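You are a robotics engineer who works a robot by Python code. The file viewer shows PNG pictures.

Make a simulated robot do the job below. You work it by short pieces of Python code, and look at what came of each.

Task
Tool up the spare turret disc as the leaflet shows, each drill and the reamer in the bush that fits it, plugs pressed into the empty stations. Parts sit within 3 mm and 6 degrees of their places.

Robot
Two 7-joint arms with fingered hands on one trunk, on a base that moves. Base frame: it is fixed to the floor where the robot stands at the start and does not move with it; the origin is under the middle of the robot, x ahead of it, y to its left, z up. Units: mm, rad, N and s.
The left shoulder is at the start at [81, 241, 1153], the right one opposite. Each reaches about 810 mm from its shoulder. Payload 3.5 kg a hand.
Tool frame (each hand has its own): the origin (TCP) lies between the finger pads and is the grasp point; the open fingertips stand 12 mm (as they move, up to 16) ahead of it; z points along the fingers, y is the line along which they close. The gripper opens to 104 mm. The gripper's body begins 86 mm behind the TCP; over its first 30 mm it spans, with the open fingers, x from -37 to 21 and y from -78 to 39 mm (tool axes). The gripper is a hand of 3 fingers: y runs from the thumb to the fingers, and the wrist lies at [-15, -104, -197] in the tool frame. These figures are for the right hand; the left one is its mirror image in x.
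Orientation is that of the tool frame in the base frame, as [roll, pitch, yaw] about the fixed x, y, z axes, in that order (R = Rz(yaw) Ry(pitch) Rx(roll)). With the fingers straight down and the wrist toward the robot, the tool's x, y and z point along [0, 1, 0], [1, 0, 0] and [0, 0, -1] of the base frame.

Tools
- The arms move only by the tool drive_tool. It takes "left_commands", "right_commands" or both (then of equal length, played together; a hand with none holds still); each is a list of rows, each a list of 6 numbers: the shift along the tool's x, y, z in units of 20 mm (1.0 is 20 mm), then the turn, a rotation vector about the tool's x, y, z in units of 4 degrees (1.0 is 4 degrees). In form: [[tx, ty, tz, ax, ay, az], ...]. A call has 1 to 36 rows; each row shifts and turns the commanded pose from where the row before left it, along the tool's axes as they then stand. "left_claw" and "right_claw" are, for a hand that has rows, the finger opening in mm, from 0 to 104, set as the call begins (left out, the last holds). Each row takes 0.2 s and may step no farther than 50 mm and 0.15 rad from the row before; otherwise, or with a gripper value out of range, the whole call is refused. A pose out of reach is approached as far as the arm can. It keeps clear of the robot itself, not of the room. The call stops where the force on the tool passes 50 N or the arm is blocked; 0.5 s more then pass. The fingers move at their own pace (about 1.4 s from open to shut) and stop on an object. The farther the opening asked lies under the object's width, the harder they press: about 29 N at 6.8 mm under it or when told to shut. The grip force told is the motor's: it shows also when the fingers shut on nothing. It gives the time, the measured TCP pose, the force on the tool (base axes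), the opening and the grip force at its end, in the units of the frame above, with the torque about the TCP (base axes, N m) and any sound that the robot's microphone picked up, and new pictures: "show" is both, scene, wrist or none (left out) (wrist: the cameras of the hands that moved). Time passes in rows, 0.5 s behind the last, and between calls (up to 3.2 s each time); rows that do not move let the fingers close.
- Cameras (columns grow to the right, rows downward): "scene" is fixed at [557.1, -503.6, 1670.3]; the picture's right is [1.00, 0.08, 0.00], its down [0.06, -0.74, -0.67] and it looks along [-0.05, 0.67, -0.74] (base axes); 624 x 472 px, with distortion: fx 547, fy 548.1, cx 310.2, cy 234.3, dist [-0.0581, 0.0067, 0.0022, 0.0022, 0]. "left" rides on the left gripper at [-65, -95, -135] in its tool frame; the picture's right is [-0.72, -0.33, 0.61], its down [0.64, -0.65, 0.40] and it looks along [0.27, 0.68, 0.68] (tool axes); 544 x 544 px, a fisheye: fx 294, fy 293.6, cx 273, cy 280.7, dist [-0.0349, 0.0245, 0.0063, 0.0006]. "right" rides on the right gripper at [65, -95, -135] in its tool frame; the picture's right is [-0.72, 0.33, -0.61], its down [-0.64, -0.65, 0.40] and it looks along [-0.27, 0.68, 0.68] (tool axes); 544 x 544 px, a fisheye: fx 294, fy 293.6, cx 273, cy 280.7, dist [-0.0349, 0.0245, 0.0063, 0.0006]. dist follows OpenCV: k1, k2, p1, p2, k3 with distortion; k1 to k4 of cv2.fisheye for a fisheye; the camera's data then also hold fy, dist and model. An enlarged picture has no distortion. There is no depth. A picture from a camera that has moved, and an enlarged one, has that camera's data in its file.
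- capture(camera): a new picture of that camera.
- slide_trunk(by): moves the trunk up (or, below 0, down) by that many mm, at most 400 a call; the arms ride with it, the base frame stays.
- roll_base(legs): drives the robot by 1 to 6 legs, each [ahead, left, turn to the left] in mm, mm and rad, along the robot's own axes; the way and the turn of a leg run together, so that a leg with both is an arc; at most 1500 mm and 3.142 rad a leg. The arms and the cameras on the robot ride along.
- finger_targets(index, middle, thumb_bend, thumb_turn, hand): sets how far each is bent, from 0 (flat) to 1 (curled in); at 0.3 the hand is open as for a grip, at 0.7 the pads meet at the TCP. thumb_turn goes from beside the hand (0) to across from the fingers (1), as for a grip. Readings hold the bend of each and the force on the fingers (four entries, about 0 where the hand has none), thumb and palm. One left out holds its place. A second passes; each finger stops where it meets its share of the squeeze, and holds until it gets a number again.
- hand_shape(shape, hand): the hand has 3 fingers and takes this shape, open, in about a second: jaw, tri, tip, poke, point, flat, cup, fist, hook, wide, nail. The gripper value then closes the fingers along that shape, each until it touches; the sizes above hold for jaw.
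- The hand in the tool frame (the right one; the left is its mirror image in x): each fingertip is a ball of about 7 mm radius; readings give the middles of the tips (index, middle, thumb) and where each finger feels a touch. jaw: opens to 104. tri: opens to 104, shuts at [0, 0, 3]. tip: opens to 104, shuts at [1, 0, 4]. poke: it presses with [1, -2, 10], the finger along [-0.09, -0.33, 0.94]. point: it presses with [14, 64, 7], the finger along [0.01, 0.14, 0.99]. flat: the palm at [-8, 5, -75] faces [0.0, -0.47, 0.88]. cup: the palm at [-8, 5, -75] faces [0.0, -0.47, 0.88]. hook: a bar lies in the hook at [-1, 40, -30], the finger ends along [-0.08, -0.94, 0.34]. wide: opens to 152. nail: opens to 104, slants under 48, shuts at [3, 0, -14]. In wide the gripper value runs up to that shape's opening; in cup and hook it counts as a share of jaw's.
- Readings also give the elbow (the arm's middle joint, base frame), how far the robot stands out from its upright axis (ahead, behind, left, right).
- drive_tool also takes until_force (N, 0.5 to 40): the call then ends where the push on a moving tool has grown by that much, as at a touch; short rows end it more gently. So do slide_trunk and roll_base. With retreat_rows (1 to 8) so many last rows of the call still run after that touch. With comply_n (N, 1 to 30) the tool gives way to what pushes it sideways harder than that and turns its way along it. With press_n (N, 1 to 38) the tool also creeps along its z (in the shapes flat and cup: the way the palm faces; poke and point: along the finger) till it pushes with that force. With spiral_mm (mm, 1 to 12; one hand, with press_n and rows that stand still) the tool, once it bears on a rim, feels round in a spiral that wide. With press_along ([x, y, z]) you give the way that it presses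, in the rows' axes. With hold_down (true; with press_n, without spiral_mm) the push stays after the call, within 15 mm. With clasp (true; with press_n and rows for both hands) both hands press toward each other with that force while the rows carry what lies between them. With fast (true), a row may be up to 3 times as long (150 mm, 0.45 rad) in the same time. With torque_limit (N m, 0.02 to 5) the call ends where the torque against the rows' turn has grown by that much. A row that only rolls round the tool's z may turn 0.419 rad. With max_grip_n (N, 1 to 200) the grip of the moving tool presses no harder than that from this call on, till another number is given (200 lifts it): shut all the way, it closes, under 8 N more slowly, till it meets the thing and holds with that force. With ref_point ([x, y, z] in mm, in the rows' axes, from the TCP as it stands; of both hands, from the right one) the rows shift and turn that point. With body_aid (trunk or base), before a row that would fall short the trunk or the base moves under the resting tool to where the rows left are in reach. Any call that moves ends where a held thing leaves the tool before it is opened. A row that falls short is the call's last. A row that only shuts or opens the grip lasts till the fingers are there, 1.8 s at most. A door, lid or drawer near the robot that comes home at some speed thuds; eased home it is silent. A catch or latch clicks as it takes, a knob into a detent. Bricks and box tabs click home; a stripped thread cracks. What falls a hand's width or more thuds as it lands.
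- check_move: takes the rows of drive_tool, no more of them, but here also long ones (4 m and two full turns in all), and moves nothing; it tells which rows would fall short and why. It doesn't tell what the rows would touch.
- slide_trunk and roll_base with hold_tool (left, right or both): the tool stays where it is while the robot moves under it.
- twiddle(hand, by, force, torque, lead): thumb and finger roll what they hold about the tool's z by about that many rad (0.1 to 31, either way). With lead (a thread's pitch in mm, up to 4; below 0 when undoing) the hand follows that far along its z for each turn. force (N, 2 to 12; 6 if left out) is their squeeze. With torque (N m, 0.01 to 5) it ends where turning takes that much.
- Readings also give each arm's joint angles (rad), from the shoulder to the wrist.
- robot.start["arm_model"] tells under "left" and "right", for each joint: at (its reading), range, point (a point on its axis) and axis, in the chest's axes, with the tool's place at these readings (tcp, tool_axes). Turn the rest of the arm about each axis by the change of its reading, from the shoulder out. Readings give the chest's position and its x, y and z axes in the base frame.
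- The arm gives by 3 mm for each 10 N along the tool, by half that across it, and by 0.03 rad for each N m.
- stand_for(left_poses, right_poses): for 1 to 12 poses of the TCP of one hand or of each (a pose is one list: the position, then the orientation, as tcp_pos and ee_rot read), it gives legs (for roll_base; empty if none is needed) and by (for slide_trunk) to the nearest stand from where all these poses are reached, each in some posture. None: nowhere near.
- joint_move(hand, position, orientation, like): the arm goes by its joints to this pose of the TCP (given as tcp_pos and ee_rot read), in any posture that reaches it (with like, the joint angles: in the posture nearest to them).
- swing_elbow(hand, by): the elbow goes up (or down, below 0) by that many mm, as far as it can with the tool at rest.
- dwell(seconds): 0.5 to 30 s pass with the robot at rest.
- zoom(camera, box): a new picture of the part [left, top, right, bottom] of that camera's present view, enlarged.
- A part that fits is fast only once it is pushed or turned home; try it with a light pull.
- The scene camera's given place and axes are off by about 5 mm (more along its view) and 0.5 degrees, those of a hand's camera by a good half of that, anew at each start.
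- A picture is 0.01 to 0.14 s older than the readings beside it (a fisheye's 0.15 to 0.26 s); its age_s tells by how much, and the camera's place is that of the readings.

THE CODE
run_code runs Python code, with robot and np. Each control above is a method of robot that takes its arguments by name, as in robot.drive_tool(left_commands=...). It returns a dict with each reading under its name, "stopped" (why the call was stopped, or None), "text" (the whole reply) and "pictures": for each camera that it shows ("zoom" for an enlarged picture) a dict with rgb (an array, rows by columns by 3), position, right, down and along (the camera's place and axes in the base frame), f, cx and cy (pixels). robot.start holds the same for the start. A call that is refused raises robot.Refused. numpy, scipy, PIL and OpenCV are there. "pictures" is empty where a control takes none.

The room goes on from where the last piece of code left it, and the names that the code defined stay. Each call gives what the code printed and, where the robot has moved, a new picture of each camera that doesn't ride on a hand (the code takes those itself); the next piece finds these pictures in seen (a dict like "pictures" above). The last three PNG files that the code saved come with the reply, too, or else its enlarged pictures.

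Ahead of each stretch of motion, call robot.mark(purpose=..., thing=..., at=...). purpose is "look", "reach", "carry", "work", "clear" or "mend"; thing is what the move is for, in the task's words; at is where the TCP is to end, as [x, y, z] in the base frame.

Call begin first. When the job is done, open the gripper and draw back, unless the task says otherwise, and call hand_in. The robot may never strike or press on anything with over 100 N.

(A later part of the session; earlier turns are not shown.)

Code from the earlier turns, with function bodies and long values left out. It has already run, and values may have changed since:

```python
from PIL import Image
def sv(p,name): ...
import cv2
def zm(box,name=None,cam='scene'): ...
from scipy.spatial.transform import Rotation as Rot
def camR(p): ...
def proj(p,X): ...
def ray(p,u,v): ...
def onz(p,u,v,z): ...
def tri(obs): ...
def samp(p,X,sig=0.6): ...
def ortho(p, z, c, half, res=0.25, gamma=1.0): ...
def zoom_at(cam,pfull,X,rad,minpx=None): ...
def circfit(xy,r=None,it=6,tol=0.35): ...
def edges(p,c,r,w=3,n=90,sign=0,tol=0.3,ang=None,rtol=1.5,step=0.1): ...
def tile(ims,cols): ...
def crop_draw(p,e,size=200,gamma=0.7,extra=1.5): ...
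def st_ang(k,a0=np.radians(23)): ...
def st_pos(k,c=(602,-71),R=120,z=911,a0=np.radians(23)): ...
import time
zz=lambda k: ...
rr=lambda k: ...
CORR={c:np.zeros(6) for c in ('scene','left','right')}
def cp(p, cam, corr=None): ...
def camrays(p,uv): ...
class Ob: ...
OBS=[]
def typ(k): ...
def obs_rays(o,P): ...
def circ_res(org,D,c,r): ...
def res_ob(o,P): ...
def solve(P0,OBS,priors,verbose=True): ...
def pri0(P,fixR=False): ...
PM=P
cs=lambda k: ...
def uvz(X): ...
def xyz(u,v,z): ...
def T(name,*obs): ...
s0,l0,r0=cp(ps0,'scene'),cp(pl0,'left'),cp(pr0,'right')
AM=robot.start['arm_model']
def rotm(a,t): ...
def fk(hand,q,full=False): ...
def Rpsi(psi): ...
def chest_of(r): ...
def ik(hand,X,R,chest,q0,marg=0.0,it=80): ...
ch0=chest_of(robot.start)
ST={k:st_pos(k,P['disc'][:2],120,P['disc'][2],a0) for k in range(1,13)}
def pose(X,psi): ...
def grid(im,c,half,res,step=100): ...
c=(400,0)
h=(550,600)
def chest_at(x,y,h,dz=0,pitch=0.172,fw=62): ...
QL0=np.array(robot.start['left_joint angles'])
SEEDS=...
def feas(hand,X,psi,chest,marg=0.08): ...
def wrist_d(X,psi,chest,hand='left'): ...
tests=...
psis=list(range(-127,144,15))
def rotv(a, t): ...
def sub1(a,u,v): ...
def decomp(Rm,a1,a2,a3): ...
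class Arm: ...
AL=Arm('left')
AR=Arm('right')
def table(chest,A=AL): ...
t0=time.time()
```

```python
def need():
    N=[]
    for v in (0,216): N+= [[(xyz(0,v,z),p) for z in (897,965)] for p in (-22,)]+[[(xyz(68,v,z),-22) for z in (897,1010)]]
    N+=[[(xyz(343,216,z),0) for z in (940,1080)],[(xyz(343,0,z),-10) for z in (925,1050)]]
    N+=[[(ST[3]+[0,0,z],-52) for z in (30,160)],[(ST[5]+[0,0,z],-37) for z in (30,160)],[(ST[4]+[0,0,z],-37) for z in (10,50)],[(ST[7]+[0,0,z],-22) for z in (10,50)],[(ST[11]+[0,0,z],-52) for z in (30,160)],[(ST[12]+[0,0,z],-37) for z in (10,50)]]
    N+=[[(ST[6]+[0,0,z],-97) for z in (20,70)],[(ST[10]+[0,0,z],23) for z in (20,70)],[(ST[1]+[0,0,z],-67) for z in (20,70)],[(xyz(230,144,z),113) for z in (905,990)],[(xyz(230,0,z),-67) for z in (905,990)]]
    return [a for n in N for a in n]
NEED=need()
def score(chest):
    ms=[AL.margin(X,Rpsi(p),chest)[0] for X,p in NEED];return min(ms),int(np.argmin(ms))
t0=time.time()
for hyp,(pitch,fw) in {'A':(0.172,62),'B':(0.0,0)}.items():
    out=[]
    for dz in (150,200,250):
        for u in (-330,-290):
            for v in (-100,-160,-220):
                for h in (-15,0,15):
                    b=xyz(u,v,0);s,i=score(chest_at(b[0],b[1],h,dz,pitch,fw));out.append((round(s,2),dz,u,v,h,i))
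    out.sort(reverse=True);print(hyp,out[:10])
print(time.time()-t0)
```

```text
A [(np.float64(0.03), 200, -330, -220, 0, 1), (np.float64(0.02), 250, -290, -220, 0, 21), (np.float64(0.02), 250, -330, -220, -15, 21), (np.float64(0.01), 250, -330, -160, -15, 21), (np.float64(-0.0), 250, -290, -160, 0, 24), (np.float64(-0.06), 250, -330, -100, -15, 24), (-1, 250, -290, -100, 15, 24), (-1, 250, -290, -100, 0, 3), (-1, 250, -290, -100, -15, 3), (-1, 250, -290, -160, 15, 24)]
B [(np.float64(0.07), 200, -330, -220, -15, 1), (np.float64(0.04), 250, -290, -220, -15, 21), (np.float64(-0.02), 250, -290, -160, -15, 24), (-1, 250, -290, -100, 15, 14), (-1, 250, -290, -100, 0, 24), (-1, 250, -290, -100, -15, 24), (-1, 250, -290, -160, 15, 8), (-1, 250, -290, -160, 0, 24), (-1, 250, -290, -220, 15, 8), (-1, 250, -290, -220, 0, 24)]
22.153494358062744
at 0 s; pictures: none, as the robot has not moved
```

```python
def path_margin(A,poses,chest,q_start=None):
    prev=None
    for X,R in poses:
        o=A.sols(np.array(X,float),R,chest,n=72)
        if o is None:return -1,None
        Q,M,E=o;m=np.minimum(M.min(1),Q[:,3]-0.45);ok=(Q[:,5]<0)&(E[:,2]>1040)&(m>-0.1)
        Q,m=Q[ok],m[ok]
        if len(Q)==0:return -1,None
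        if prev is None: val=m;hist=[[q] for q in Q]
        else:
            D=np.abs(Q[:,None]-prev[None]).max(2)<0.45;V=np.where(D,val[None],-9);j=V.argmax(1);val=np.minimum(V.max(1),m);hist=[hist[j[i]]+[Q[i]] for i in range(len(Q))]
        prev=Q
    i=val.argmax();return val[i],np.array(hist[i])
def carry(X0,p0,X1,p1,zh,n=20):
    a=np.r_[X0[:2],zh];b=np.r_[X1[:2],zh]
    return [(X0,Rpsi(p0))]+[(a+(b-a)*t,Rpsi(p0+(p1-p0)*t)) for t in np.linspace(0,1,n)]+[(X1,Rpsi(p1))]
for hyp,(pitch,fw) in {'A':(0.172,62),'B':(0.0,0)}.items():
  for dz,u,v,h in [(200,-330,-220,0),(200,-330,-160,0),(200,-310,-220,-10),(130,-330,-160,0),(200,-310,-190,10)]:
    b=xyz(u,v,0);ch=chest_at(b[0],b[1],h,dz,pitch,fw);s=''
    for vv in (0,72,144):
        s+=' | '+' '.join('%5.2f'%path_margin(AL,carry(xyz(230,vv,905),p0,ST[1]+[0,0,20],p1,1000),ch)[0] for p0,p1 in ((-67,-247),(-67,113),(113,-67),(-247,-67)))
    print(hyp,dz,u,v,h,s)
b=xyz(-330,-200,0);print(b);table(chest_at(b[0],b[1],0,200,0.1,40))
```

```text
A 200 -330 -220 0  |  0.31 -9.00  0.05 -9.00 |  0.31 -9.00  0.03 -9.00 |  0.31 -9.00  0.02 -9.00
A 200 -330 -160 0  |  0.22 -9.00  0.13 -9.00 |  0.22 -9.00  0.10 -9.00 |  0.22 -9.00  0.06 -9.00
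A 200 -310 -220 -10  |  0.43 -1.00 -1.00 -9.00 |  0.43 -1.00 -1.00 -9.00 |  0.40 -1.00 -1.00 -9.00
A 130 -330 -160 0  |  0.26 -9.00  0.01 -9.00 |  0.26 -1.00 -1.00 -9.00 |  0.26 -1.00 -1.00 -9.00
A 200 -310 -190 10  |  0.18 -9.00  0.17 -9.00 |  0.18 -9.00  0.13 -9.00 |  0.18 -9.00  0.10 -9.00
B 200 -330 -220 0  |  0.08 -9.00  0.26 -9.00 |  0.08 -9.00  0.23 -9.00 | -1.00 -1.00  0.21 -9.00
B 200 -330 -160 0  | -0.02 -0.10  0.28 -9.00 | -0.02 -0.10  0.31 -9.00 | -0.02 -0.10  0.27 -9.00
B 200 -310 -220 -10  |  0.30 -9.00  0.07 -9.00 |  0.30 -9.00  0.04 -9.00 |  0.30 -9.00  0.03 -9.00
B 130 -330 -160 0  |  0.05 -0.07  0.24 -9.00 |  0.05 -0.07  0.19 -9.00 |  0.05 -0.07  0.15 -9.00
B 200 -310 -190 10  | -0.06 -0.09  0.34 -9.00 | -0.06 -0.09  0.34 -9.00 | -1.00 -1.00  0.31 -9.00
[ 133.53 -210.48    0.  ]
         -127 -112  -97  -82  -67  -52  -37  -22   -7    8   23   38   53   68   83   98  113  128  143
   plug3   47   44   45   44   46   51   53   57   53   49   44   41   36   32   31   33   37   29   27
 plug3hi   47   51   51   43   38   39   46   51   49   40   31   23   16   12   11   13   18   25   29
   plug0   61   58   54   48   43   36   30   24   19   16   14   14   16   19   24   25   29   40   47
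  yel_hi   49   57   61   57   54   50   48   52   48   37   27   19   13   11   12   16   23   32   33
   black    .    .    .    .    .    .    .    .   14   43   59   68   71   69   60   44   16    .    .
 blackhi    .    .    .    .    .    .    .   33   59   77   90   98  101   84   68   58   57   35    .
      cd    .    .    .    .    .   13   45   65   80   90   95   95   90   78   67   47   16    .    .
      h0   16   30   46   62   78   93   99   87   78   71   67   67   70   63   49   39   29   22   20
      h1    .   11   28   46   63   79   94   98   86   77   72   69   70   73   60   47   36   30   29
      h2    .    .    .   12   36   57   74   90  101   90   82   77   76   79   72   59   47   39   37
    h0hi   52   59   69   78   91   91   78   66   56   49   46   46   49   49   43   34   22   11   12
      s1   85   75   64   54   45   37   32   29   30   33   40   30   18    8    0    8   20   33   45
    s1hi   74   63   53   42   33   25   19   16   17   21   27   25   11    1    .   10   24   36   43
    s3hi   72   83   90   76   64   55   49   47   48   53   50   42   35   26   15    7    1    3   15
      s4    .   22   50   70   81   84   83   79   73   65   55   45   35   25   11    .    .    .    .
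    s5hi    .   20   50   72   90   94   92   86   85   72   61   54   44   34   24    .    .    .    .
      s6    .    .    .   18   48   67   81   89   89   82   74   64   53   33    .    .    .    .    .
   s11hi   68   59   49   39   28   18    8    1    .    .    .    5   13   11    .    .   11   24   34
at 0 s; pictures: none, as the robot has not moved
```

```python
robot.mark(purpose='reach',thing='plugs',at=[428,371,1122])
r=robot.slide_trunk(by=210,hold_tool='both')
print(r['text'])
```

```text
t: 3.7
left_tcp_pos: [428.2, 372.2, 1121.0]
left_ee_rot: [3.141, -0.001, 1.572]
left_ft_force: [-0.2, 0.2, 0.6]
left_wrist_torque: [-0.01, 0.0, 0.02]
left_finger_gap: 103.7
left_grip_force: 0.1
left_shape: jaw
left_bend: [0.3, 0.3, 0.3, 0.97]
left_finger forces: [0.0, 0.0, 0.0, 0.1, 0.1, 0.0]
left_fingertips: [[-5.4, 57.5, 2.6], [11.0, 58.4, 3.9], [0.4, -58.9, 1.5]]
left_joint angles: [0.216, 0.977, 0.005, 2.142, 0.845, -1.466, 0.464]
left_elbow: [92.3, 489.6, 1202.3]
right_tcp_pos: [513.3, 33.1, 1205.5]
right_ee_rot: [-3.141, -0.001, 1.571]
right_ft_force: [0.6, -0.4, -0.9]
right_wrist_torque: [-0.02, 0.0, -0.02]
right_finger_gap: 103.9
right_grip_force: 0.0
right_shape: jaw
right_bend: [0.3, 0.3, 0.3, 0.97]
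right_finger forces: [0.0, 0.1, 0.0, 0.0, 0.0, 0.1]
right_fingertips: [[5.8, 58.1, 2.8], [-11.4, 59.1, 4.2], [-0.3, -58.7, 1.2]]
right_joint angles: [1.473, 0.094, -1.274, 1.532, 0.782, -1.688, 1.267]
right_elbow: [331.0, -242.2, 1331.7]
trunk travel left (down, up): [-460.0, 294.0]
robot x, y, heading: [0.8, -2.8, 0.004]
stands out: [589.0, 240.0, 567.0, 305.0]
chest position: [12.3, -0.9, 1363.2]
chest axes: [[0.9994, 0.0, -0.036], [0.0, 1.0, -0.0001], [0.036, 0.0001, 0.9994]]
at 4 s; pictures: scene
```

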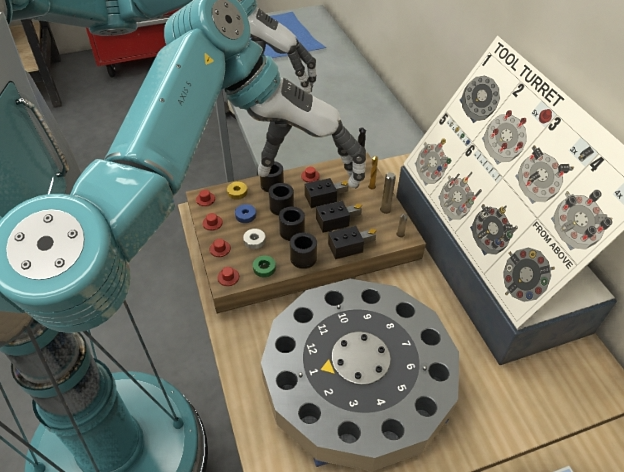

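```python
def need():
    N=[]
    for v in (0,216): N+= [[(xyz(0,v,z),-37) for z in (897,965)]]+[[(xyz(68,v,z),-37) for z in (897,1010)]]
    N+=[[(xyz(343,216,z),23) for z in (940,1080)],[(xyz(343,0,z),0) for z in (925,1050)]]
    N+=[[(ST[3]+[0,0,z],-52) for z in (30,160)],[(ST[5]+[0,0,z],-37) for z in (30,160)],[(ST[4]+[0,0,z],-37) for z in (10,50)],[(ST[7]+[0,0,z],-22) for z in (10,50)],[(ST[11]+[0,0,z],-60) for z in (30,160)],[(ST[12]+[0,0,z],-37) for z in (10,50)]]
    N+=[[(ST[6]+[0,0,z],-97) for z in (20,70)],[(ST[10]+[0,0,z],23) for z in (20,70)],[(ST[1]+[0,0,z],113) for z in (20,70)],[(xyz(230,144,z),-67) for z in (905,990)],[(xyz(230,0,z),-67) for z in (905,990)]]
    return [a for n in N for a in n]
NEED=need();out=[]
for u in (-310,-295,-280):
    for v in (-110,-140,-170,-200):
        for h in (-25,-15,-5,5):
            b=xyz(u,v,0);ch=chest_at(b[0],b[1],h,206,0.036,12);s,i=score(ch)
            pm=path_margin(AL,carry(xyz(230,0,905),-67,ST[1]+[0,0,20],-247,1000),ch)[0] if s>0 else -1
            out.append((round(float(min(s,pm)),2),round(float(s),2),round(float(pm),2),u,v,h,i))
out.sort(reverse=True)
for o in out[:14]:print(o,NEED[o[-1]])
```

```text
(0.06, 0.06, 0.38, -310, -200, -15, 21) (array([ 505.37,    7.06, 1082.24]), -60)
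(0.06, 0.06, 0.28, -295, -200, -5, 1) (array([360.51, 101.58, 965.  ]), -37)
(0.04, 0.04, 0.33, -280, -200, -5, 1) (array([360.51, 101.58, 965.  ]), -37)
(0.03, 0.03, 0.33, -310, -170, -15, 1) (array([360.51, 101.58, 965.  ]), -37)
(0.01, 0.01, 0.42, -295, -200, -15, 21) (array([ 505.37,    7.06, 1082.24]), -60)
(0.01, 0.01, 0.38, -295, -170, -15, 3) (array([ 423.22,  127.88, 1010.  ]), -37)
(-1.0, -1.0, -1.0, -280, -110, 5, 24) (array([719.93, -80.71, 942.24]), -97)
(-1.0, -1.0, -1.0, -280, -110, -5, 1) (array([360.51, 101.58, 965.  ]), -37)
(-1.0, -1.0, -1.0, -280, -110, -15, 1) (array([360.51, 101.58, 965.  ]), -37)
(-1.0, -1.0, -1.0, -280, -110, -25, 1) (array([360.51, 101.58, 965.  ]), -37)
(-1.0, -1.0, -1.0, -280, -140, 5, 24) (array([719.93, -80.71, 942.24]), -97)
(-1.0, -1.0, -1.0, -280, -140, -5, 1) (array([360.51, 101.58, 965.  ]), -37)
(-1.0, -1.0, -1.0, -280, -140, -15, 1) (array([360.51, 101.58, 965.  ]), -37)
(-1.0, -1.0, -1.0, -280, -140, -25, 1) (array([360.51, 101.58, 965.  ]), -37)
at 4 s; pictures: none, as the robot has not moved
```

```python
tests={'plug3':xyz(0,216,897),'plug0':xyz(0,0,897),'plug0hi':xyz(0,0,965),'plug4':xyz(230,216,897),'grn_hi':xyz(68,0,1010),'slv3':xyz(144,216,920),'black':xyz(343,216,945),'blackhi':xyz(343,216,1070),'gold':xyz(343,144,935),'cd':xyz(343,0,925),'h0':xyz(230,0,905),'h2':xyz(230,144,905),
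's1':ST[1]+[0,0,20],'s2':ST[2]+[0,0,10],'s3hi':ST[3]+[0,0,150],'s4':ST[4]+[0,0,10],'s5hi':ST[5]+[0,0,150],'s6':ST[6]+[0,0,20],'s10':ST[10]+[0,0,60],'s11':ST[11]+[0,0,90],'s11hi':ST[11]+[0,0,150],'s12':ST[12]+[0,0,50]}
for u,v,h in ((-305,-195,-10),(-315,-170,-18)):
    b=xyz(u,v,0);print(b,h);table(chest_at(b[0],b[1],h,206,0.036,12))
```

```text
[ 154.65 -196.2     0.  ] -10
         -127 -112  -97  -82  -67  -52  -37  -22   -7    8   23   38   53   68   83   98  113  128  143
   plug3   37   31   30   34   36   39   46   45   38   32   28   28   24   25   28   31   34   28   30
   plug0   53   51   48   43   39   33   28   23   19   16   14   14   15   17   21   25   30   36   41
 plug0hi   33   31   27   23   18   12    6    0    .    .    .    .    .    .    .    3    8   14   20
   plug4    .    .    .    .    .   30   52   71   84   83   79   78   79   80   70   71   57   53   58
  grn_hi   47   44   39   32   25   17    8    0    .    .    .    .    .    .    .    5   13   22   29
    slv3   38   46   55   52   52   55   59   63   68   64   59   56   52   50   51   47   41   42   45
   black    .    .    .    .    .    .    .   13   45   65   78   87   90   89   82   70   53   27    .
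 blackhi    .    .    .    .    .    .   26   55   76   83   81   78   82   88   83   62   63   63   37
    gold    .    .    .    .    .    .   23   51   70   85   95  100  101   97   84   74   59   35    .
      cd    .    .    .    .   14   45   66   83   96  101   96   96   89   77   66   59   50   22    .
      h0   47   56   67   79   92   98   88   77   68   62   58   58   60   58   45   33   25   23   25
      h2    6   11   23   38   54   70   79   80   83   79   74   69   68   69   69   54   44   41   44
      s1   73   63   54   44   36   29   25   23   25   29   35   28   18    9   10   19   31   43   48
      s2   97   86   74   64   55   48   44   43   45   45   37   29   17    6    .    2   15   29   41
    s3hi   80   88   75   62   51   43   38   36   38   44   47   40   28   16   10    2    3   15   27
      s4   26   51   71   88  101   94   87   84   81   69   57   52   46   40   32    8    .    .    .
    s5hi   31   55   76   93   97   85   76   71   71   66   59   50   43   41   33   28    9    .    .
      s6    .    .   23   51   71   87   98  100   98   87   73   65   57   51   32    .    .    .    .
     s10   76   84   75   64   54   43   34   27   22   20   21   25   32   21   11    6    1   12   26
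     s11   62   54   45   36   26   17    8    2    .    .    1    7   14   10    3   12   22   35   40
   s11hi   53   45   36   26   16    6    .    .    .    .    .    .    3    1    .    9   22   34   39
     s12   59   51   42   33   24   16   10    7    6    8   13   20   19   10   15   24   35   42   46
[ 135.76 -177.01    0.  ] -18
         -127 -112  -97  -82  -67  -52  -37  -22   -7    8   23   38   53   68   83   98  113  128  143
   plug3   31   24   25   29   34   39   42   35   27   23   27   25   21   19   21   26   32   29   34
   plug0   49   47   42   40   36   31   26   22   18   15   13   13   14   16   19   24   28   33   38
 plug0hi   29   27   23   19   14    9    3    .    .    .    .    .    .    .    .    0    6   11   17
   plug4    .    .    .    .   19   41   60   73   79   74   70   69   70   73   65   56   56   58   64
  grn_hi   42   38   34   28   20   13    5    .    .    .    .    .    .    .    .    1   10   17   25
    slv3   36   38   39   41   44   48   54   58   60   54   50   49   48   46   47   44   43   46   50
   black    .    .    .    .    .    .    .   29   55   73   86   93   92   96   90   79   64   42    6
 blackhi    .    .    .    .    .    3   40   65   70   70   70   77   75   72   78   76   72   73   51
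    gold    .    .    .    .    .    0   38   61   79   92   95   97   87  100   85   72   62   49   20
      cd    .    .    .    .   32   56   75   91  103   94   90   89   90   76   64   55   46   38    4
      h0   59   66   76   87   83   81   82   72   63   57   53   53   56   53   41   31   27   25   30
      h2   26   29   38   50   63   67   71   74   73   70   68   65   63   64   54   53   43   45   50
      s1   69   59   50   41   33   26   23   21   23   27   34   25   15    8   14   23   35   46   50
      s2   93   81   70   60   52   45   42   41   44   46   36   25   15    5    .    6   19   32   45
    s3hi   83   83   70   58   47   39   35   33   36   42   45   37   24   13    7    .    7   20   31
      s4   38   60   78   94   99   89   83   80   81   66   56   52   45   36   29   18    .    .    .
    s5hi   43   64   83  100   91   79   71   67   66   66   56   47   41   39   34   27   20    .    .
      s6    .    0   37   61   79   93  101   95   92   86   74   63   56   50   40    6    .    .    .
     s10   80   78   69   59   48   38   29   22   18   16   17   22   29   19    9    3    6   17   31
     s11   56   49   40   30   21   12    4    .    .    .    .    4   12    9    7   17   28   38   42
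   s11hi   47   40   30   21   11    1    .    .    .    .    .    .    1    0    2   15   28   34   37
     s12   55   46   37   29   20   13    7    4    4    6   11   18   17   11   19   28   39   43   48
at 4 s; pictures: none, as the robot has not moved
```

```python
th=np.radians(-12)-0.004; d=rotm([0,0,1],-0.004)[:2,:2]@np.array([150-0.8,-192+2.8])
Mx=np.array([[np.sin(th),-(1-np.cos(th))],[1-np.cos(th),np.sin(th)]])/th; al=np.linalg.solve(Mx,d);print(al,th)
robot.mark(purpose='reach',thing='plugs',at=[428,371,1122])
r=robot.roll_base(legs=[[float(al[0]),float(al[1]),float(th)]],hold_tool='left')
print(r['text'])
```

```text
[ 168.13 -173.23] -0.21343951023931956
t: 9.4
left_tcp_pos: [427.1, 370.9, 1121.0]
left_ee_rot: [3.139, 0.002, 1.573]
left_ft_force: [1.0, 0.3, 0.0]
left_wrist_torque: [0.03, -0.04, 0.0]
left_finger_gap: 103.7
left_grip_force: 0.1
left_shape: jaw
left_bend: [0.3, 0.3, 0.3, 0.97]
left_finger forces: [0.0, 0.1, 0.0, 0.0, 0.0, 0.0]
left_fingertips: [[-5.4, 57.5, 2.6], [11.0, 58.4, 3.9], [0.4, -58.9, 1.5]]
left_joint angles: [-0.663, 0.564, 1.424, 1.997, 1.274, -1.564, -0.405]
left_elbow: [118.9, 249.2, 1178.9]
right_tcp_pos: [655.0, -265.8, 1205.7]
right_ee_rot: [3.14, -0.001, 1.356]
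right_ft_force: [-0.8, -0.7, 0.2]
right_wrist_torque: [-0.02, -0.02, -0.03]
right_finger_gap: 103.9
right_grip_force: 0.0
right_shape: jaw
right_bend: [0.3, 0.3, 0.3, 0.97]
right_finger forces: [0.0, 0.0, 0.0, 0.0, 0.1, 0.0]
right_fingertips: [[5.8, 58.1, 2.8], [-11.4, 59.1, 4.2], [-0.3, -58.7, 1.2]]
right_joint angles: [1.471, 0.094, -1.276, 1.531, 0.78, -1.686, 1.267]
right_elbow: [423.6, -498.5, 1331.2]
trunk travel left (down, up): [-460.0, 294.0]
robot x, y, heading: [146.7, -192.9, -0.21]
stands out: [590.0, 240.0, 657.0, 305.0]
chest position: [160.0, -193.3, 1364.8]
chest axes: [[0.9771, -0.21, -0.0355], [0.2101, 0.9777, 0.0002], [0.0347, -0.0076, 0.9994]]
at 9 s; pictures: scene
```

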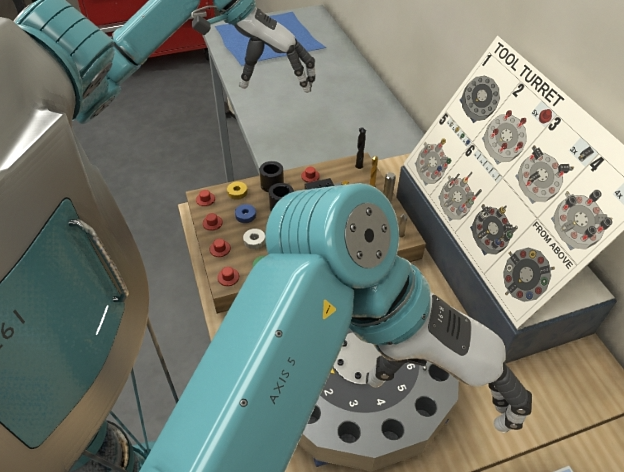

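```python
import shutil
def full(cam): return robot.capture(camera=cam)['pictures'][cam]
def visible(pc,X,m=25):
    H,W=pc['rgb'].shape[:2];d=(np.array(X)-pc['position']);d/=np.linalg.norm(d)
    if d@pc['along']<0.5:return False
    u,v=proj(pc,X)[0];return m<u<W-m and m<v<H-m
def feat_geom(key,P):
    kind,k=key;d=P['disc']
    if kind=='hole':return st_pos(k,d[:2],d[4],d[2],d[3]),P['hr'][0]-0.6
    if kind=='ring':return d[:3].copy(),P['hr'][2]
    t=typ(k);return np.r_[P[k],P['zt'][t]],P['rt'][t]
def measure(cam,keys,pid,w0=3.5,show=None,minn=40):
    pf=full(cam);pfc=cp(pf,cam);out=[];ims=[]
    for key in keys:
        X,r=feat_geom(key,PM)
        if not visible(pfc,X):continue
        try:p=zoom_at(cam,pfc,X,r*1.3 if key[0]!='ring' else 75)
        except robot.Refused as ex:continue
        pc=cp(p,cam);sg=1 if key[0] in('hole','ring') else 0;n=240 if key[0]=='ring' else 120
        e=edges(pc,X,r,w=w0,rtol=1.2,n=n,sign=sg,tol=0.25)
        if e is None:continue
        e=edges(pc,e['c'],e['r'],w=1.3,rtol=0.8,n=n,sign=sg,tol=0.25)
        if e is None or e['n']<minn:continue
        im=crop_draw(pc,e,150,extra=1.25);cv2.putText(im,'%s %d'%(key[1],e['n']),(2,12),0,0.45,(255,255,0),1);ims.append(im)
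        print(key[1],(e['c']-X)[:2],round(e['r']-r,2),e['n'],end=' | ')
        out.append(Ob(cam,p,e['uv'][::3],key,pid=pid,w=0.4 if str(key[1]).startswith('plug') else 1))
    print()
    if show and ims:Image.fromarray(tile(ims,8)).save(show)
    return pf,out
PARTS=[k for k in PM if len(PM[k])==2]
ALLK=[('hole',k) for k in range(1,13)]+[('ring',0)]+[('part',k) for k in PARTS]
pl1,ol1=measure('left',ALLK,'left1',show='o1.png',w0=5)
pr1,or1=measure('right',ALLK,'right1',show='o2.png',w0=5)
Image.fromarray(tile([pl1['rgb'],pr1['rgb']],2)).save('o3.png')
```

```text
5 [-1.93  2.23] -0.99 52 | 6 [-2.34  1.97] -1.17 43 | 7 [-2.22  1.61] -0.83 71 | 8 [-1.66  1.07] -0.91 83 | 9 [-1.35  0.89] -0.91 85 | 10 [-1.    0.87] -0.89 85 | 0 [ 0.47 -0.46] 0.0 176 | slv0 [ 0.12 -0.47] 0.01 103 | slv1 [ 0.15 -0.63] 0.04 93 | slv2 [ 0.66 -0.36] -0.43 85 | white [ 0.22 -0.57] 0.08 117 | blue [ 0.39 -0.63] -0.43 90 | yellow [-0.03 -0.59] 0.02 120 | plug4 [ 0.07 -0.42] -0.04 112 | slv3 [ 0.24 -0.55] -0.01 97 | plug3 [ 0.49 -0.27] -0.45 82 | 
2 [-0.19 -0.65] 0.34 75 | 3 [-0.6  -0.62] 0.42 119 | 4 [-0.92 -0.57] 0.43 103 | 5 [-2.24 -1.13] -0.46 79 | 6 [-2.45 -1.62] -0.59 87 |
at 9 s; pictures: o1.png, o2.png, o3.png
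```

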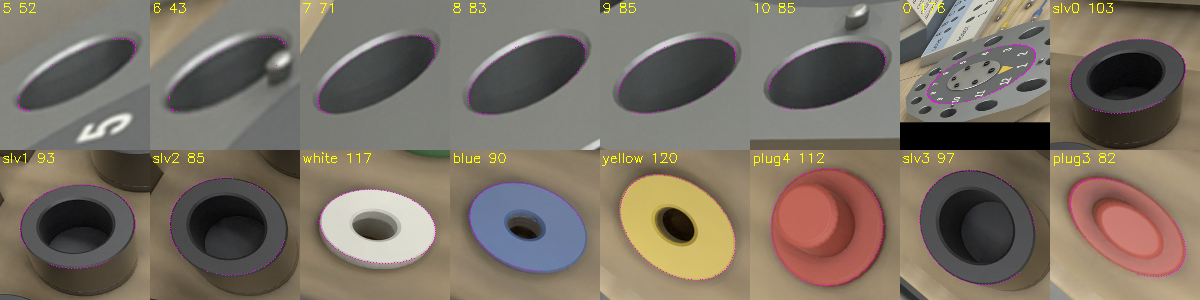

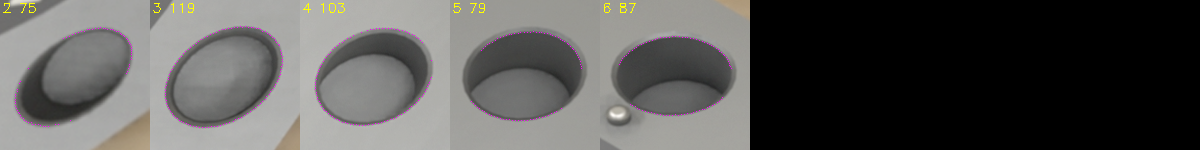

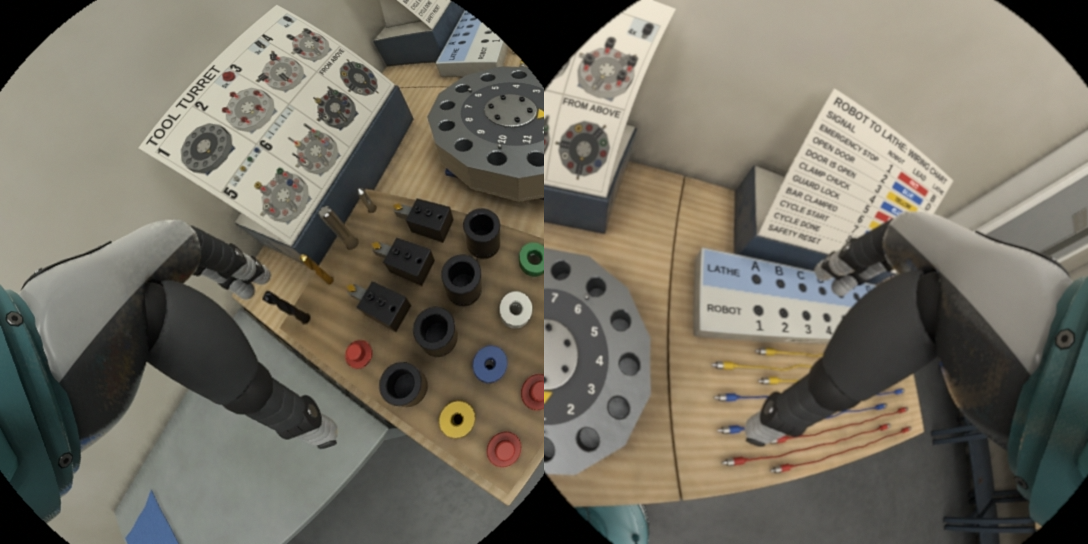

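```python
from scipy.spatial.transform import Slerp
LAST={'r':r}
def cur(hand='left',r=None):
    r=LAST['r'] if r is None else r
    return np.array(r[hand+'_tcp_pos'],float),Rot.from_euler('xyz',r[hand+'_ee_rot']).as_matrix()
def psi_of(R): return np.degrees(np.arctan2(R[1,1],R[0,1]))
def blend_path(W,rad):
    # W: list of 4-vectors (x,y,z,psi); rounded corners
    W=[np.array(w,float) for w in W];pts=[W[0]]
    for i in range(1,len(W)-1):
        a,b,c=W[i-1],W[i],W[i+1];r_=rad[i-1] if not np.isscalar(rad) else rad
        l1=np.linalg.norm((b-a)[:3]);l2=np.linalg.norm((c-b)[:3])
        r1,r2=(r_,r_) if np.isscalar(r_) else r_
        f1=min(r1/max(l1,1e-6),1.0 if i==1 else 0.5);f2=min(r2/max(l2,1e-6),1.0 if i==len(W)-2 else 0.5)
        p=b+(a-b)*f1;q=b+(c-b)*f2
        pts+=list(np.linspace(pts[-1],p,20)[1:])
        t=np.linspace(0,1,25)[1:,None];pts+=list((1-t)**2*p+2*t*(1-t)*b+t**2*q)
    pts+=list(np.linspace(pts[-1],W[-1],20)[1:]);return np.array(pts)
def timed(pts,v=42,w=7.5,n=None,v0=None,v1=None,acc=14):
    d=np.diff(pts,axis=0);ds=np.maximum(np.linalg.norm(d[:,:3],axis=1),np.abs(d[:,3])*v/w)+1e-9;s=np.r_[0,np.cumsum(ds)];L=s[-1]
    g=np.linspace(0,L,400);v0=4 if v0 is None else v0;v1=3 if v1 is None else v1
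    vel=np.minimum(v,np.minimum(np.sqrt(v0**2+2*acc*g),np.sqrt(v1**2+2*acc*0.7*(L-g))))
    tt=np.r_[0,np.cumsum(np.diff(g)/(0.5*(vel[1:]+vel[:-1])))];N=max(1,int(np.ceil(tt[-1]))) if n is None else n
    sk=np.interp(np.linspace(0,tt[-1],N+1),tt,g);return np.stack([np.interp(sk,s,pts[:,j]) for j in range(4)],1)
def plan(hand,wps,rad=25,tilt=None,r=None,**kw):
    # wps: list of (xyz,psi); tilt: final extra rotation (base axes rotvec)
    X,R=cur(hand,r);p0=psi_of(R);p0+=360*np.round((kw.pop('psi0',wps[0][1])-p0)/360)
    K=timed(blend_path([np.r_[X,p0]]+[np.r_[w[0],w[1]] for w in wps],rad),**kw)
    e0=Rot.from_matrix(R@Rpsi(p0).T).as_rotvec();e1=np.zeros(3) if tilt is None else (e0 if isinstance(tilt,str) else np.array(tilt,float))
    N=len(K)-1;poses=[(K[i,:3],Rot.from_rotvec(e0+(e1-e0)*i/N).as_matrix()@Rpsi(K[i,3])) for i in range(N+1)]
    return poses
def to_rows(poses):
    rows=[]
    for (a,Ra),(b,Rb) in zip(poses[:-1],poses[1:]):
        rows.append([float(x) for x in np.r_[Ra.T@(b-a)/20,np.degrees(Rot.from_matrix(Ra.T@Rb).as_rotvec())/4]])
    return rows
def brief(r,hand='left'):
    X,R=cur(hand,r);e=Rot.from_matrix(R@Rpsi(psi_of(R)).T).as_rotvec()
    print('t',r['t'],'stop:',r['stopped'],'| X',X,'psi %.1f'%psi_of(R),'tilt',np.round(np.degrees(e[:2]),2),'| F',r[hand+'_ft_force'],'T',r[hand+'_wrist_torque'],'| gap',r[hand+'_finger_gap'],'grip',r[hand+'_grip_force'])
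    print('   tips',r[hand+'_fingertips'],'ff',r[hand+'_finger forces'],'q',r[hand+'_joint angles'],'chest z',r['chest position'][2])
    for l in r['text'].split('\n'):
        k=l.split(':')[0]
        if not(k.startswith('left_') or k.startswith('right_') or k in('t','trunk travel left (down, up)','robot x, y, heading','stands out','chest position','chest axes')) or 'touch' in k or 'mean' in k: print('   >',l)
def drive(rows,**kw):
    r=robot.drive_tool(left_commands=rows,**kw);LAST['r']=r;brief(r);return r
ch1=chest_of(r)
for psi in (40,50,60):
    for X in ([500,-430,1020],[460,-450,1020],[520,-460,1040]):
        m,q,e=AR.margin(X,Rpsi(psi),ch1);print(psi,X,round(m,2),q,e)
PLUG={k:np.r_[PM[k],0] for k in PM if k.startswith('plug')}
pr_=plan('right',[((500,-440,1025),50)]);print(len(pr_))
pl_=plan('left',[(PLUG['plug4']+[0,0,1000],0),(PLUG['plug4']+[0,0,945],0)],rad=50,n=len(pr_)-1)
print(robot.check_move(left_commands=to_rows(pl_),right_commands=to_rows(pr_))['text'])
```

```text
40 [500, -430, 1020] 0.43 [ 1.58  0.95 -2.08  2.08  0.93 -0.52  0.54] [ 270.38 -699.98 1345.15]
40 [460, -450, 1020] 0.31 [ 1.65  1.08 -2.2   2.2   0.84 -0.5   0.57] [ 234.29 -716.61 1354.6 ]
40 [520, -460, 1040] 0.51 [ 1.64  1.   -2.06  2.01  1.22 -0.51  0.25] [ 259.42 -706.03 1356.09]
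50 [500, -430, 1020] 0.5 [ 1.53  0.96 -2.    2.02  1.26 -0.51  0.07] [ 268.05 -700.57 1337.72]
50 [460, -450, 1020] 0.38 [ 1.59  1.1  -2.1   2.14  1.2  -0.48  0.07] [ 230.89 -717.44 1346.18]
50 [520, -460, 1040] 0.58 [ 1.59  1.   -1.98  1.93  1.53 -0.54 -0.2 ] [ 260.37 -705.28 1349.  ]
60 [500, -430, 1020] 0.57 [ 1.49  0.95 -1.93  1.94  1.56 -0.55 -0.37] [ 270.2  -698.65 1330.65]
60 [460, -450, 1020] 0.45 [ 1.52  1.09 -2.    2.07  1.52 -0.53 -0.38] [ 232.73 -716.17 1338.3 ]
60 [520, -460, 1040] 0.66 [ 1.43  1.   -1.77  1.85  1.72 -0.68 -0.56] [ 258.67 -703.73 1325.15]
13
every row is in reach
left fingertips at the last pose, as now bent (base frame): [[547.0, 383.0, 943.0], [548.0, 400.0, 942.0], [430.0, 389.0, 943.0]]
right fingertips at the last pose, as now bent (base frame): [[534.0, -393.0, 1023.0], [547.0, -403.0, 1022.0], [463.0, -486.0, 1024.0]]
at 9 s; pictures: scene
```

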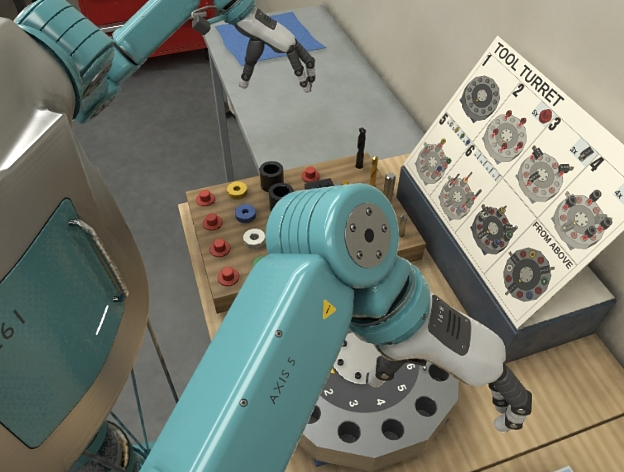

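```python
robot.mark(purpose='reach',thing='plug',at=[489,390,897])
r=drive(to_rows(pl_),right_commands=to_rows(pr_),left_claw=44)
brief(r,'right')
pl2,ol2=measure('left',ALLK,'left2',show='o1.png',w0=5)
pr2,or2=measure('right',ALLK,'right2',show='o2.png',w0=5)
Image.fromarray(tile([pl2['rgb'],pr2['rgb']],2)).save('o3.png')
```

```text
t 12.3 stop: None | X [489.9 388.2 944. ] psi 0.1 tilt [-0.23 -0.15] | F [0.2, 0.5, 0.6] T [-0.02, -0.05, 0.03] | gap 44.4 grip 0.0
   tips [[-5.6, 29.2, 3.5], [11.7, 29.8, 4.4], [-0.7, -30.3, 3.6]] ff [0.0, 0.0, 0.0, 0.0, 0.1, 0.0] q [-0.445, 0.524, 0.99, 1.55, 1.079, -1.148, -0.681] chest z 1364.2
   > left joints allow a turn about the tool's z of: [1.745, -4.014]
   > right joints allow a turn about the tool's z of: [1.745, -3.142]
t 12.3 stop: None | X [ 500.9 -443.1 1025.2] psi 50.2 tilt [-0.12  0.18] | F [0.0, -0.6, 0.4] T [-0.01, 0.01, 0.03] | gap 103.9 grip 0.1
   tips [[5.8, 58.1, 2.8], [-11.4, 59.1, 4.2], [-0.3, -58.7, 1.2]] ff [0.0, 0.0, 0.0, 0.1, 0.0, 0.1] q [1.082, 1.023, -1.422, 2.005, 1.278, -0.773, -0.136] chest z 1364.2
   > left joints allow a turn about the tool's z of: [1.745, -4.014]
   > right joints allow a turn about the tool's z of: [1.745, -3.142]
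slv1 [-1.26  0.67] -0.27 96 | slv2 [-0.67 -0.45] -0.66 77 | plug4 [-1.9  -1.05] -0.3 90 | slv3 [-0.8  -0.94] -0.32 109 | 
1 [-3.26 -5.05] -0.9 81 | 2 [-3.35 -4.05] -0.98 83 | 3 [-3.57 -3.56] -0.91 78 | 4 [-4.07 -3.35] -0.93 80 | 5 [-4.54 -3.55] -0.96 77 | 6 [-5.15 -4.18] -0.93 70 | 7 [-5.42 -4.88] -0.98 61 | 8 [-5.42 -6.1 ] -0.97 55 | 9 [-5.09 -6.74] -1.1 55 | 11 [-3.77 -6.65] -1.04 58 | 12 [-3.33 -5.98] -1.01 74 | 0 [-2.79 -2.1 ] -0.33 178 | slv0 [-2.94 -2.71] 0.41 41 | green [-2.97 -4.62] 0.16 51 | plug1 [-2.27 -3.98] -0.59 42 |
at 12 s; pictures: scene, o1.png, o2.png, o3.png
```

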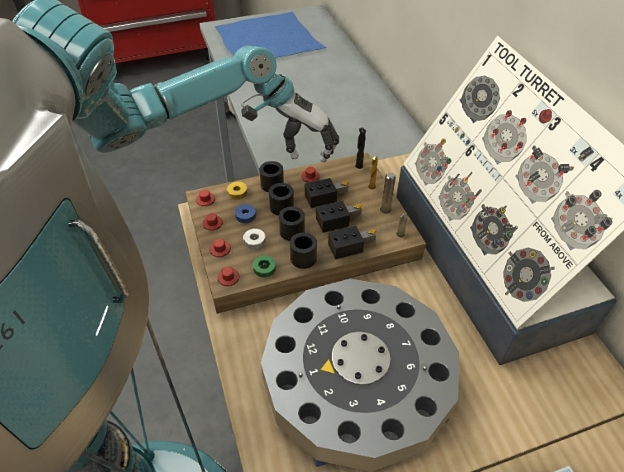

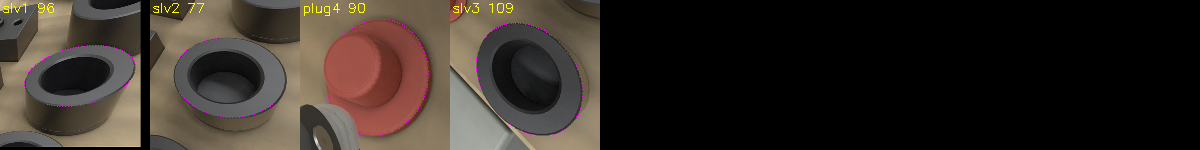

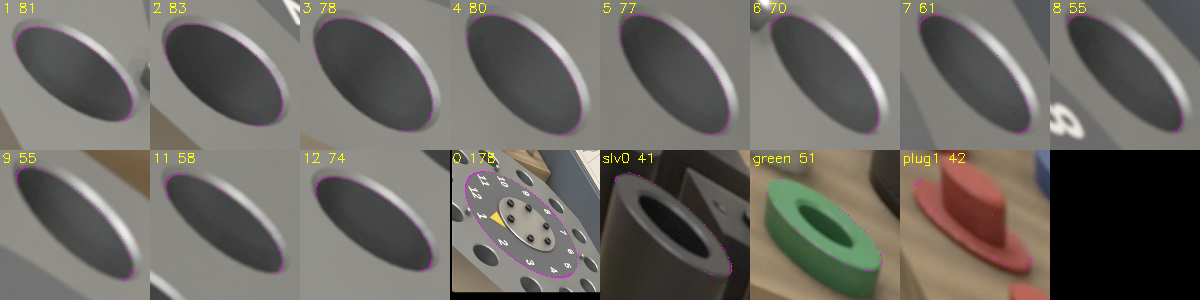

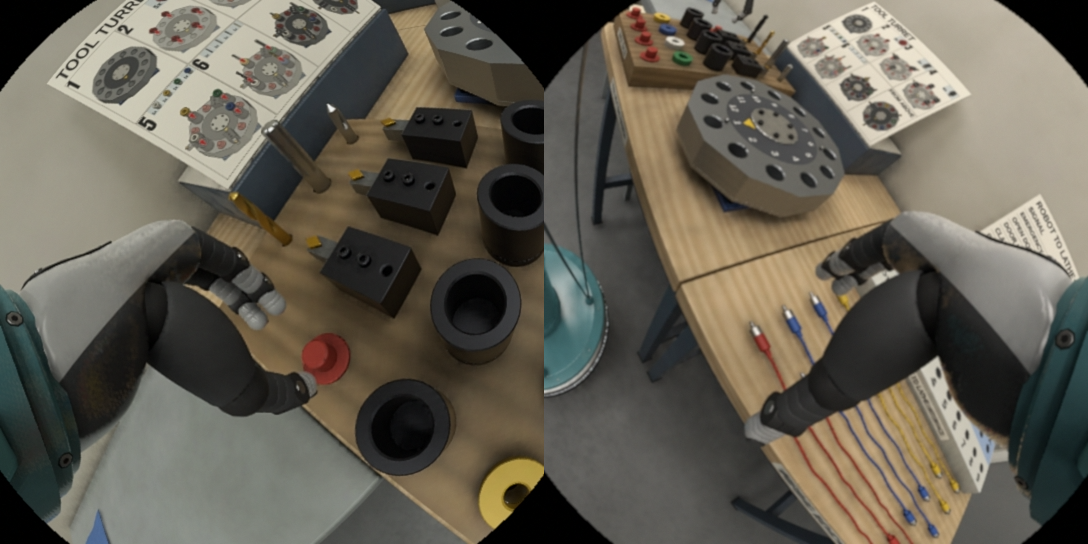

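```python
OBS=[o for o in OBS if not (o.cam=='left' and o.key[1] in('plug3',)) and not(o.cam=='right' and o.key[1]=='slv1')]
OBS+=ol1+or1+ol2+[o for o in or2 if o.key[0]!='part']
def refit(verbose=True,sig=(0.4,0.0012)):
    global PM
    P0={k:v.copy() for k,v in PM.items()}
    for o in OBS:
        if o.cam!='scene':P0.setdefault('n_'+o.pid,np.zeros(6))
    def pri(P):
        r=[P['c_scene']/np.array([4,4,7,.007,.007,.007]),P['c_left']/np.array([2.2,2.2,3.5,.004,.004,.004]),P['c_right']/np.array([2.2,2.2,3.5,.004,.004,.004]),[(P['hr'][1]-1.5)/0.1],[(P['disc'][4]-120)/0.02]]
        for k in P:
            if k.startswith('n_'): r.append(P[k]/np.array([sig[0]]*3+[sig[1]]*3))
        for fn in EXTRA: r.append(np.atleast_1d(fn(P)))
        return np.concatenate(r)
    P,SD,cost=solve(P0,OBS,pri);PM=P
    for c in CORR:CORR[c]=P['c_'+c].copy()
    for k in range(1,13):ST[k]=st_pos(k,P['disc'][:2],120,P['disc'][2],P['disc'][3])
    if verbose:
        print('cost',cost)
        for k in P:
            if k[:2] in('c_','n_'):print(k,P[k][:3],np.round(P[k][3:]*1000,1),'+-',SD[k][:3])
            elif k in('disc','zt','plug0','plug4','hr','rt'):print(k,np.array2string(P[k],precision=3),'+-',SD[k])
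EXTRA=[]
t0=time.time();refit();print(time.time()-t0)
print([(o.pid,o.key[1],round(float(np.sqrt((res_ob(o,PM)**2).mean())),2)) for o in OBS if np.sqrt((res_ob(o,PM)**2).mean())>0.22])
```

```text
cost 156.32930684681224
disc [601.349 -66.984 921.439   0.396 120.001] +- [0.73 0.68 1.77 0.   0.02]
hr [16.47   1.423 89.835] +- [0.02 0.02 0.04]
zt [930.272 897.444 888.027] +- [1.77 1.77 1.8 ]
rt [24.92  20.884 19.902] +- [0.02 0.02 0.07]
plug0 [360.951 100.532] +- [0.9  0.92]
plug4 [489.977 388.492] +- [1.2 0.8]
c_scene [-4.03 -0.89 -1.38] [12.6  7.3  4.3] +- [0.84 1.32 1.46]
c_left [ 1.16 -1.14  0.09] [ 2.5 -3.9  0.7] +- [1.3  0.91 1.66]
c_right [ 1.33 -0.52  3.64] [ 1.3 -0.4 -0.8] +- [1.21 0.99 1.37]
n_right0 [-0.03 -0.   -0.37] [-1.3  0.9  1.3] +- [0.36 0.34 0.29]
n_left0 [ 0.19 -0.48 -0.4 ] [0.3 1.4 0.6] +- [0.26 0.26 0.26]
n_left1 [-0.58  0.23 -0.62] [-0.1 -0.5  0.3] +- [0.27 0.27 0.26]
n_right1 [-0.02 -0.02  0.95] [ 0.4 -0.4 -0.1] +- [0.37 0.36 0.29]
n_left2 [0.41 0.2  1.01] [-0.  -1.3 -0.9] +- [0.27 0.28 0.27]
n_right2 [ 0.07  0.07 -0.58] [ 1.   0.2 -1.1] +- [0.39 0.39 0.28]
39.99937891960144
[('right0', 'plug0', 0.36), ('left0', 0, 0.31), ('left1', 6, 0.23), ('left1', 0, 0.31), ('left1', 'slv2', 0.49), ('left1', 'blue', 0.37), ('left1', 'plug3', 0.46), ('right1', 2, 0.24), ('left2', 'slv2', 0.48)]
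at 12 s; pictures: none, as the robot has not moved
```

```python
def tips_world(r=None,hand='left'):
    r=LAST['r'] if r is None else r;X,R=cur(hand,r);return X+np.array(r[hand+'_fingertips'])@R.T
def draw_circle(im,pc,c,rad,col=(0,255,0),n=48,R=np.eye(3),dots=True):
    a=np.linspace(0,2*np.pi,n,endpoint=False);uv=proj(pc,np.array(c)+np.c_[np.cos(a),np.sin(a),0*a]@R.T*rad)
    for q in uv: 
        if np.isfinite(q).all() and np.abs(q).max()<1e4: cv2.circle(im,(int(round(q[0])),int(round(q[1]))),0 if dots else 1,col,-1)
def draw_ball(im,pc,c,rad,col=(0,255,255)):
    d=np.array(c)-pc['position'];d/=np.linalg.norm(d);e1=np.cross(d,[0,0,1.]);e1/=np.linalg.norm(e1);draw_circle(im,pc,c,rad,col,32,np.c_[e1,np.cross(d,e1),d])
def view(cam,X,rad,gamma=0.75,tips=True,circles=()):
    pf=cp(full(cam),cam);p=zoom_at(cam,pf,X,rad);pc=cp(p,cam);im=(255*(p['rgb']/255.)**gamma).astype(np.uint8).copy()
    if tips:
        for t in tips_world():draw_ball(im,pc,t,7)
    for c,rr_ in circles:draw_circle(im,pc,c,rr_)
    return pc,im,p
X4=np.r_[PM['plug4'],PM['zt'][2]];circ=[(X4,20),(X4,11),(X4+[0,0,16],11)]
a=view('scene',X4+[0,0,35],50,circles=circ);b=view('left',X4+[0,0,35],45,circles=circ)
Image.fromarray(tile([a[1],b[1]],2)).save('o1.png')
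```

```text
at 12 s; pictures: o1.png
```

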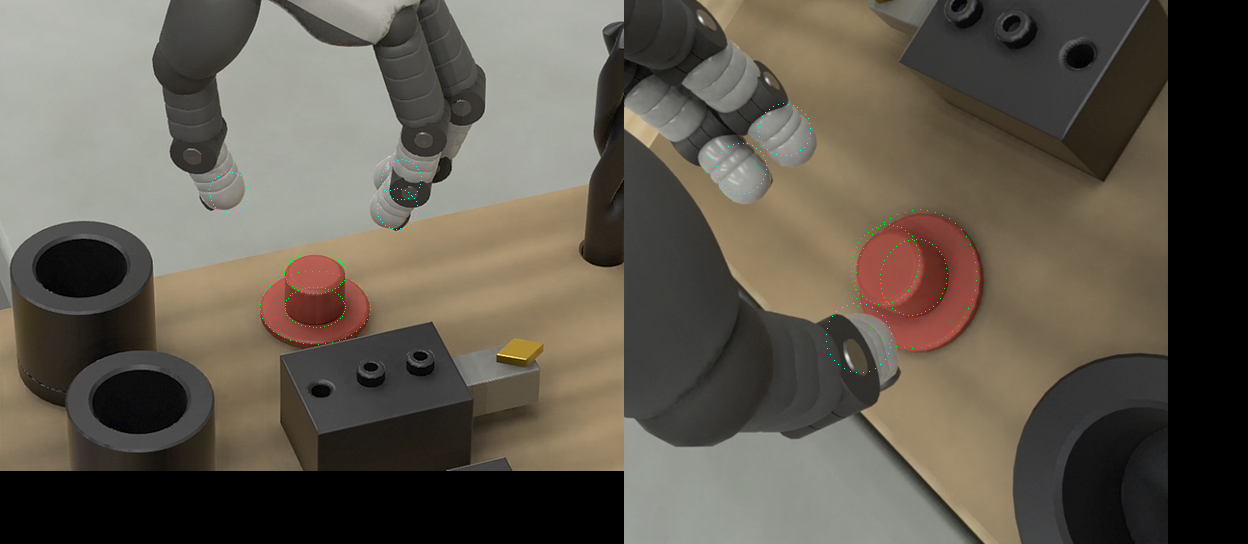

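```python
X,R=cur()
for nm,s_,l_ in (('index',(389,211),(792-624,143)),('middle',(393,175),(747-624,179)),('thumb',(225,191),(872-624,343))):
    Pt,e=tri([(a[0],*s_),(b[0],*l_)]);print(nm,R.T@(Pt-X),e)
print(LAST['r']['left_fingertips'])
a=view('scene',X+[28,0,0],15,tips=False);b=view('scene',X+[-28,0,0],15,tips=False)
# side elevation: rectify on the vertical plane through the fingers
def vplane(pc,C,e1,h1,h2,res=0.2,gamma=0.75,step=10):
    s=np.arange(-h1,h1,res);t=np.arange(h2[1],h2[0],-res);Xs=np.array([C[0],C[1],0])+s[None,:,None]*np.array(e1)+t[:,None,None]*np.array([0,0,1.])
    im=(255*(np.clip(np.nan_to_num(samp(pc,Xs,0.3)),0,255)/255)**gamma).astype(np.uint8).copy()
    for z in range(int(np.ceil(h2[0]/step)*step),int(h2[1]),step):
        rr_=int((h2[1]-z)/res);cv2.line(im,(0,rr_),(12,rr_),(255,255,0),1);cv2.putText(im,str(z),(14,rr_+4),0,0.35,(255,255,0),1)
    for x in range(-int(h1//step)*step,int(h1),step):
        q=int((x+h1)/res);cv2.line(im,(q,im.shape[0]-8),(q,im.shape[0]),(255,255,0),1);cv2.putText(im,str(x),(q-8,im.shape[0]-10),0,0.35,(255,255,0),1)
    return im
c=view('scene',X+[0,0,20],70,tips=False)
Image.fromarray(tile([vplane(c[0],X+[0,-5.6,0],[1,0,0],80,(880,1050),0.25),c[1]],2)).save('o1.png')
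```

```text
index [-4.57 26.25  6.03] [0.32, 0.32]
middle [12.23 26.35  4.35] [1.13, 1.13]
thumb [ -2.57 -32.38   2.84] [1.22, 1.22]
[[-5.6, 29.2, 3.5], [11.7, 29.8, 4.4], [-0.7, -30.3, 3.6]]
at 12 s; pictures: o1.png
```

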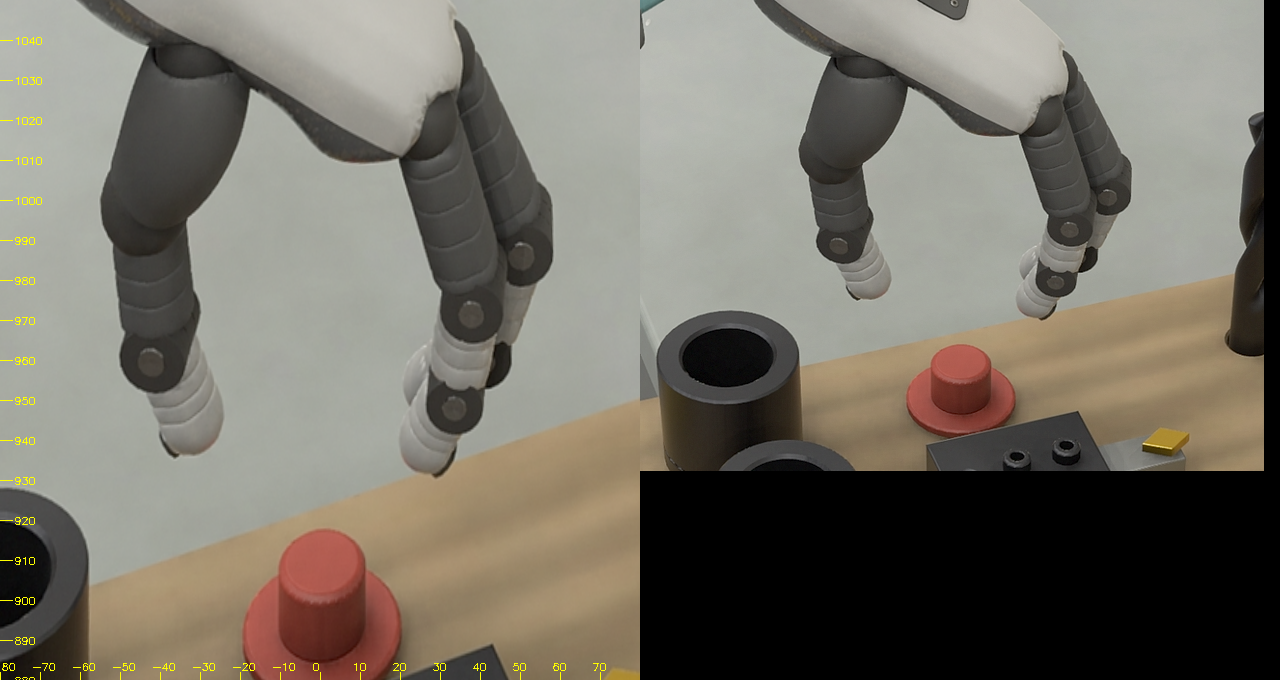

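```python
robot.mark(purpose='reach',thing='plug',at=[492,386,902])
r=drive(to_rows(plan('left',[((492,386,925),0),((492,386,902),0)],rad=10,v=20)))
r=drive([[0]*6],left_claw=13)
X,R=cur()
a=view('scene',X4+[0,0,15],30,circles=circ);b=view('left',X4+[0,0,12],30,circles=circ)
Image.fromarray(tile([a[1],b[1]],2)).save('o1.png')
```

```text
t 13.5 stop: None | X [490.8 386.9 903.6] psi 0.1 tilt [ 0.34 -0.09] | F [0.2, -0.9, -0.2] T [0.02, 0.0, -0.03] | gap 44.4 grip 0.0
   tips [[-5.6, 29.2, 3.5], [11.7, 29.8, 4.4], [-0.7, -30.3, 3.6]] ff [0.1, 0.1, 0.0, 0.0, 0.0, 0.0] q [-0.396, 0.503, 0.929, 1.433, 1.068, -1.058, -0.77] chest z 1364.2
   > left joints allow a turn about the tool's z of: [1.222, -3.491]
t 15.1 stop: None | X [490.6 387.  903.7] psi 0.1 tilt [ 0.34 -0.09] | F [0.7, -0.3, -0.1] T [-0.01, 0.02, 0.03] | gap 17.2 grip 16.4
   tips [[-6.7, 14.3, 4.2], [11.2, 13.6, 3.4], [0.1, -15.0, 2.0]] ff [8.9, 4.0, 0.1, 0.0, 13.8, 0.0] q [-0.396, 0.503, 0.93, 1.435, 1.066, -1.058, -0.77] chest z 1364.2
   > left_mean force: [-0.11, 0.06, 0.13]
   > left_touch: [[-4.1, 10.7, 4.0], [7.4, 8.6, 3.3], [1.0, -10.2, 2.4]]
   > right_mean force: [-0.07, -0.18, -0.05]
   > left joints allow a turn about the tool's z of: [1.222, -3.491]
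at 15 s; pictures: scene, o1.png
```

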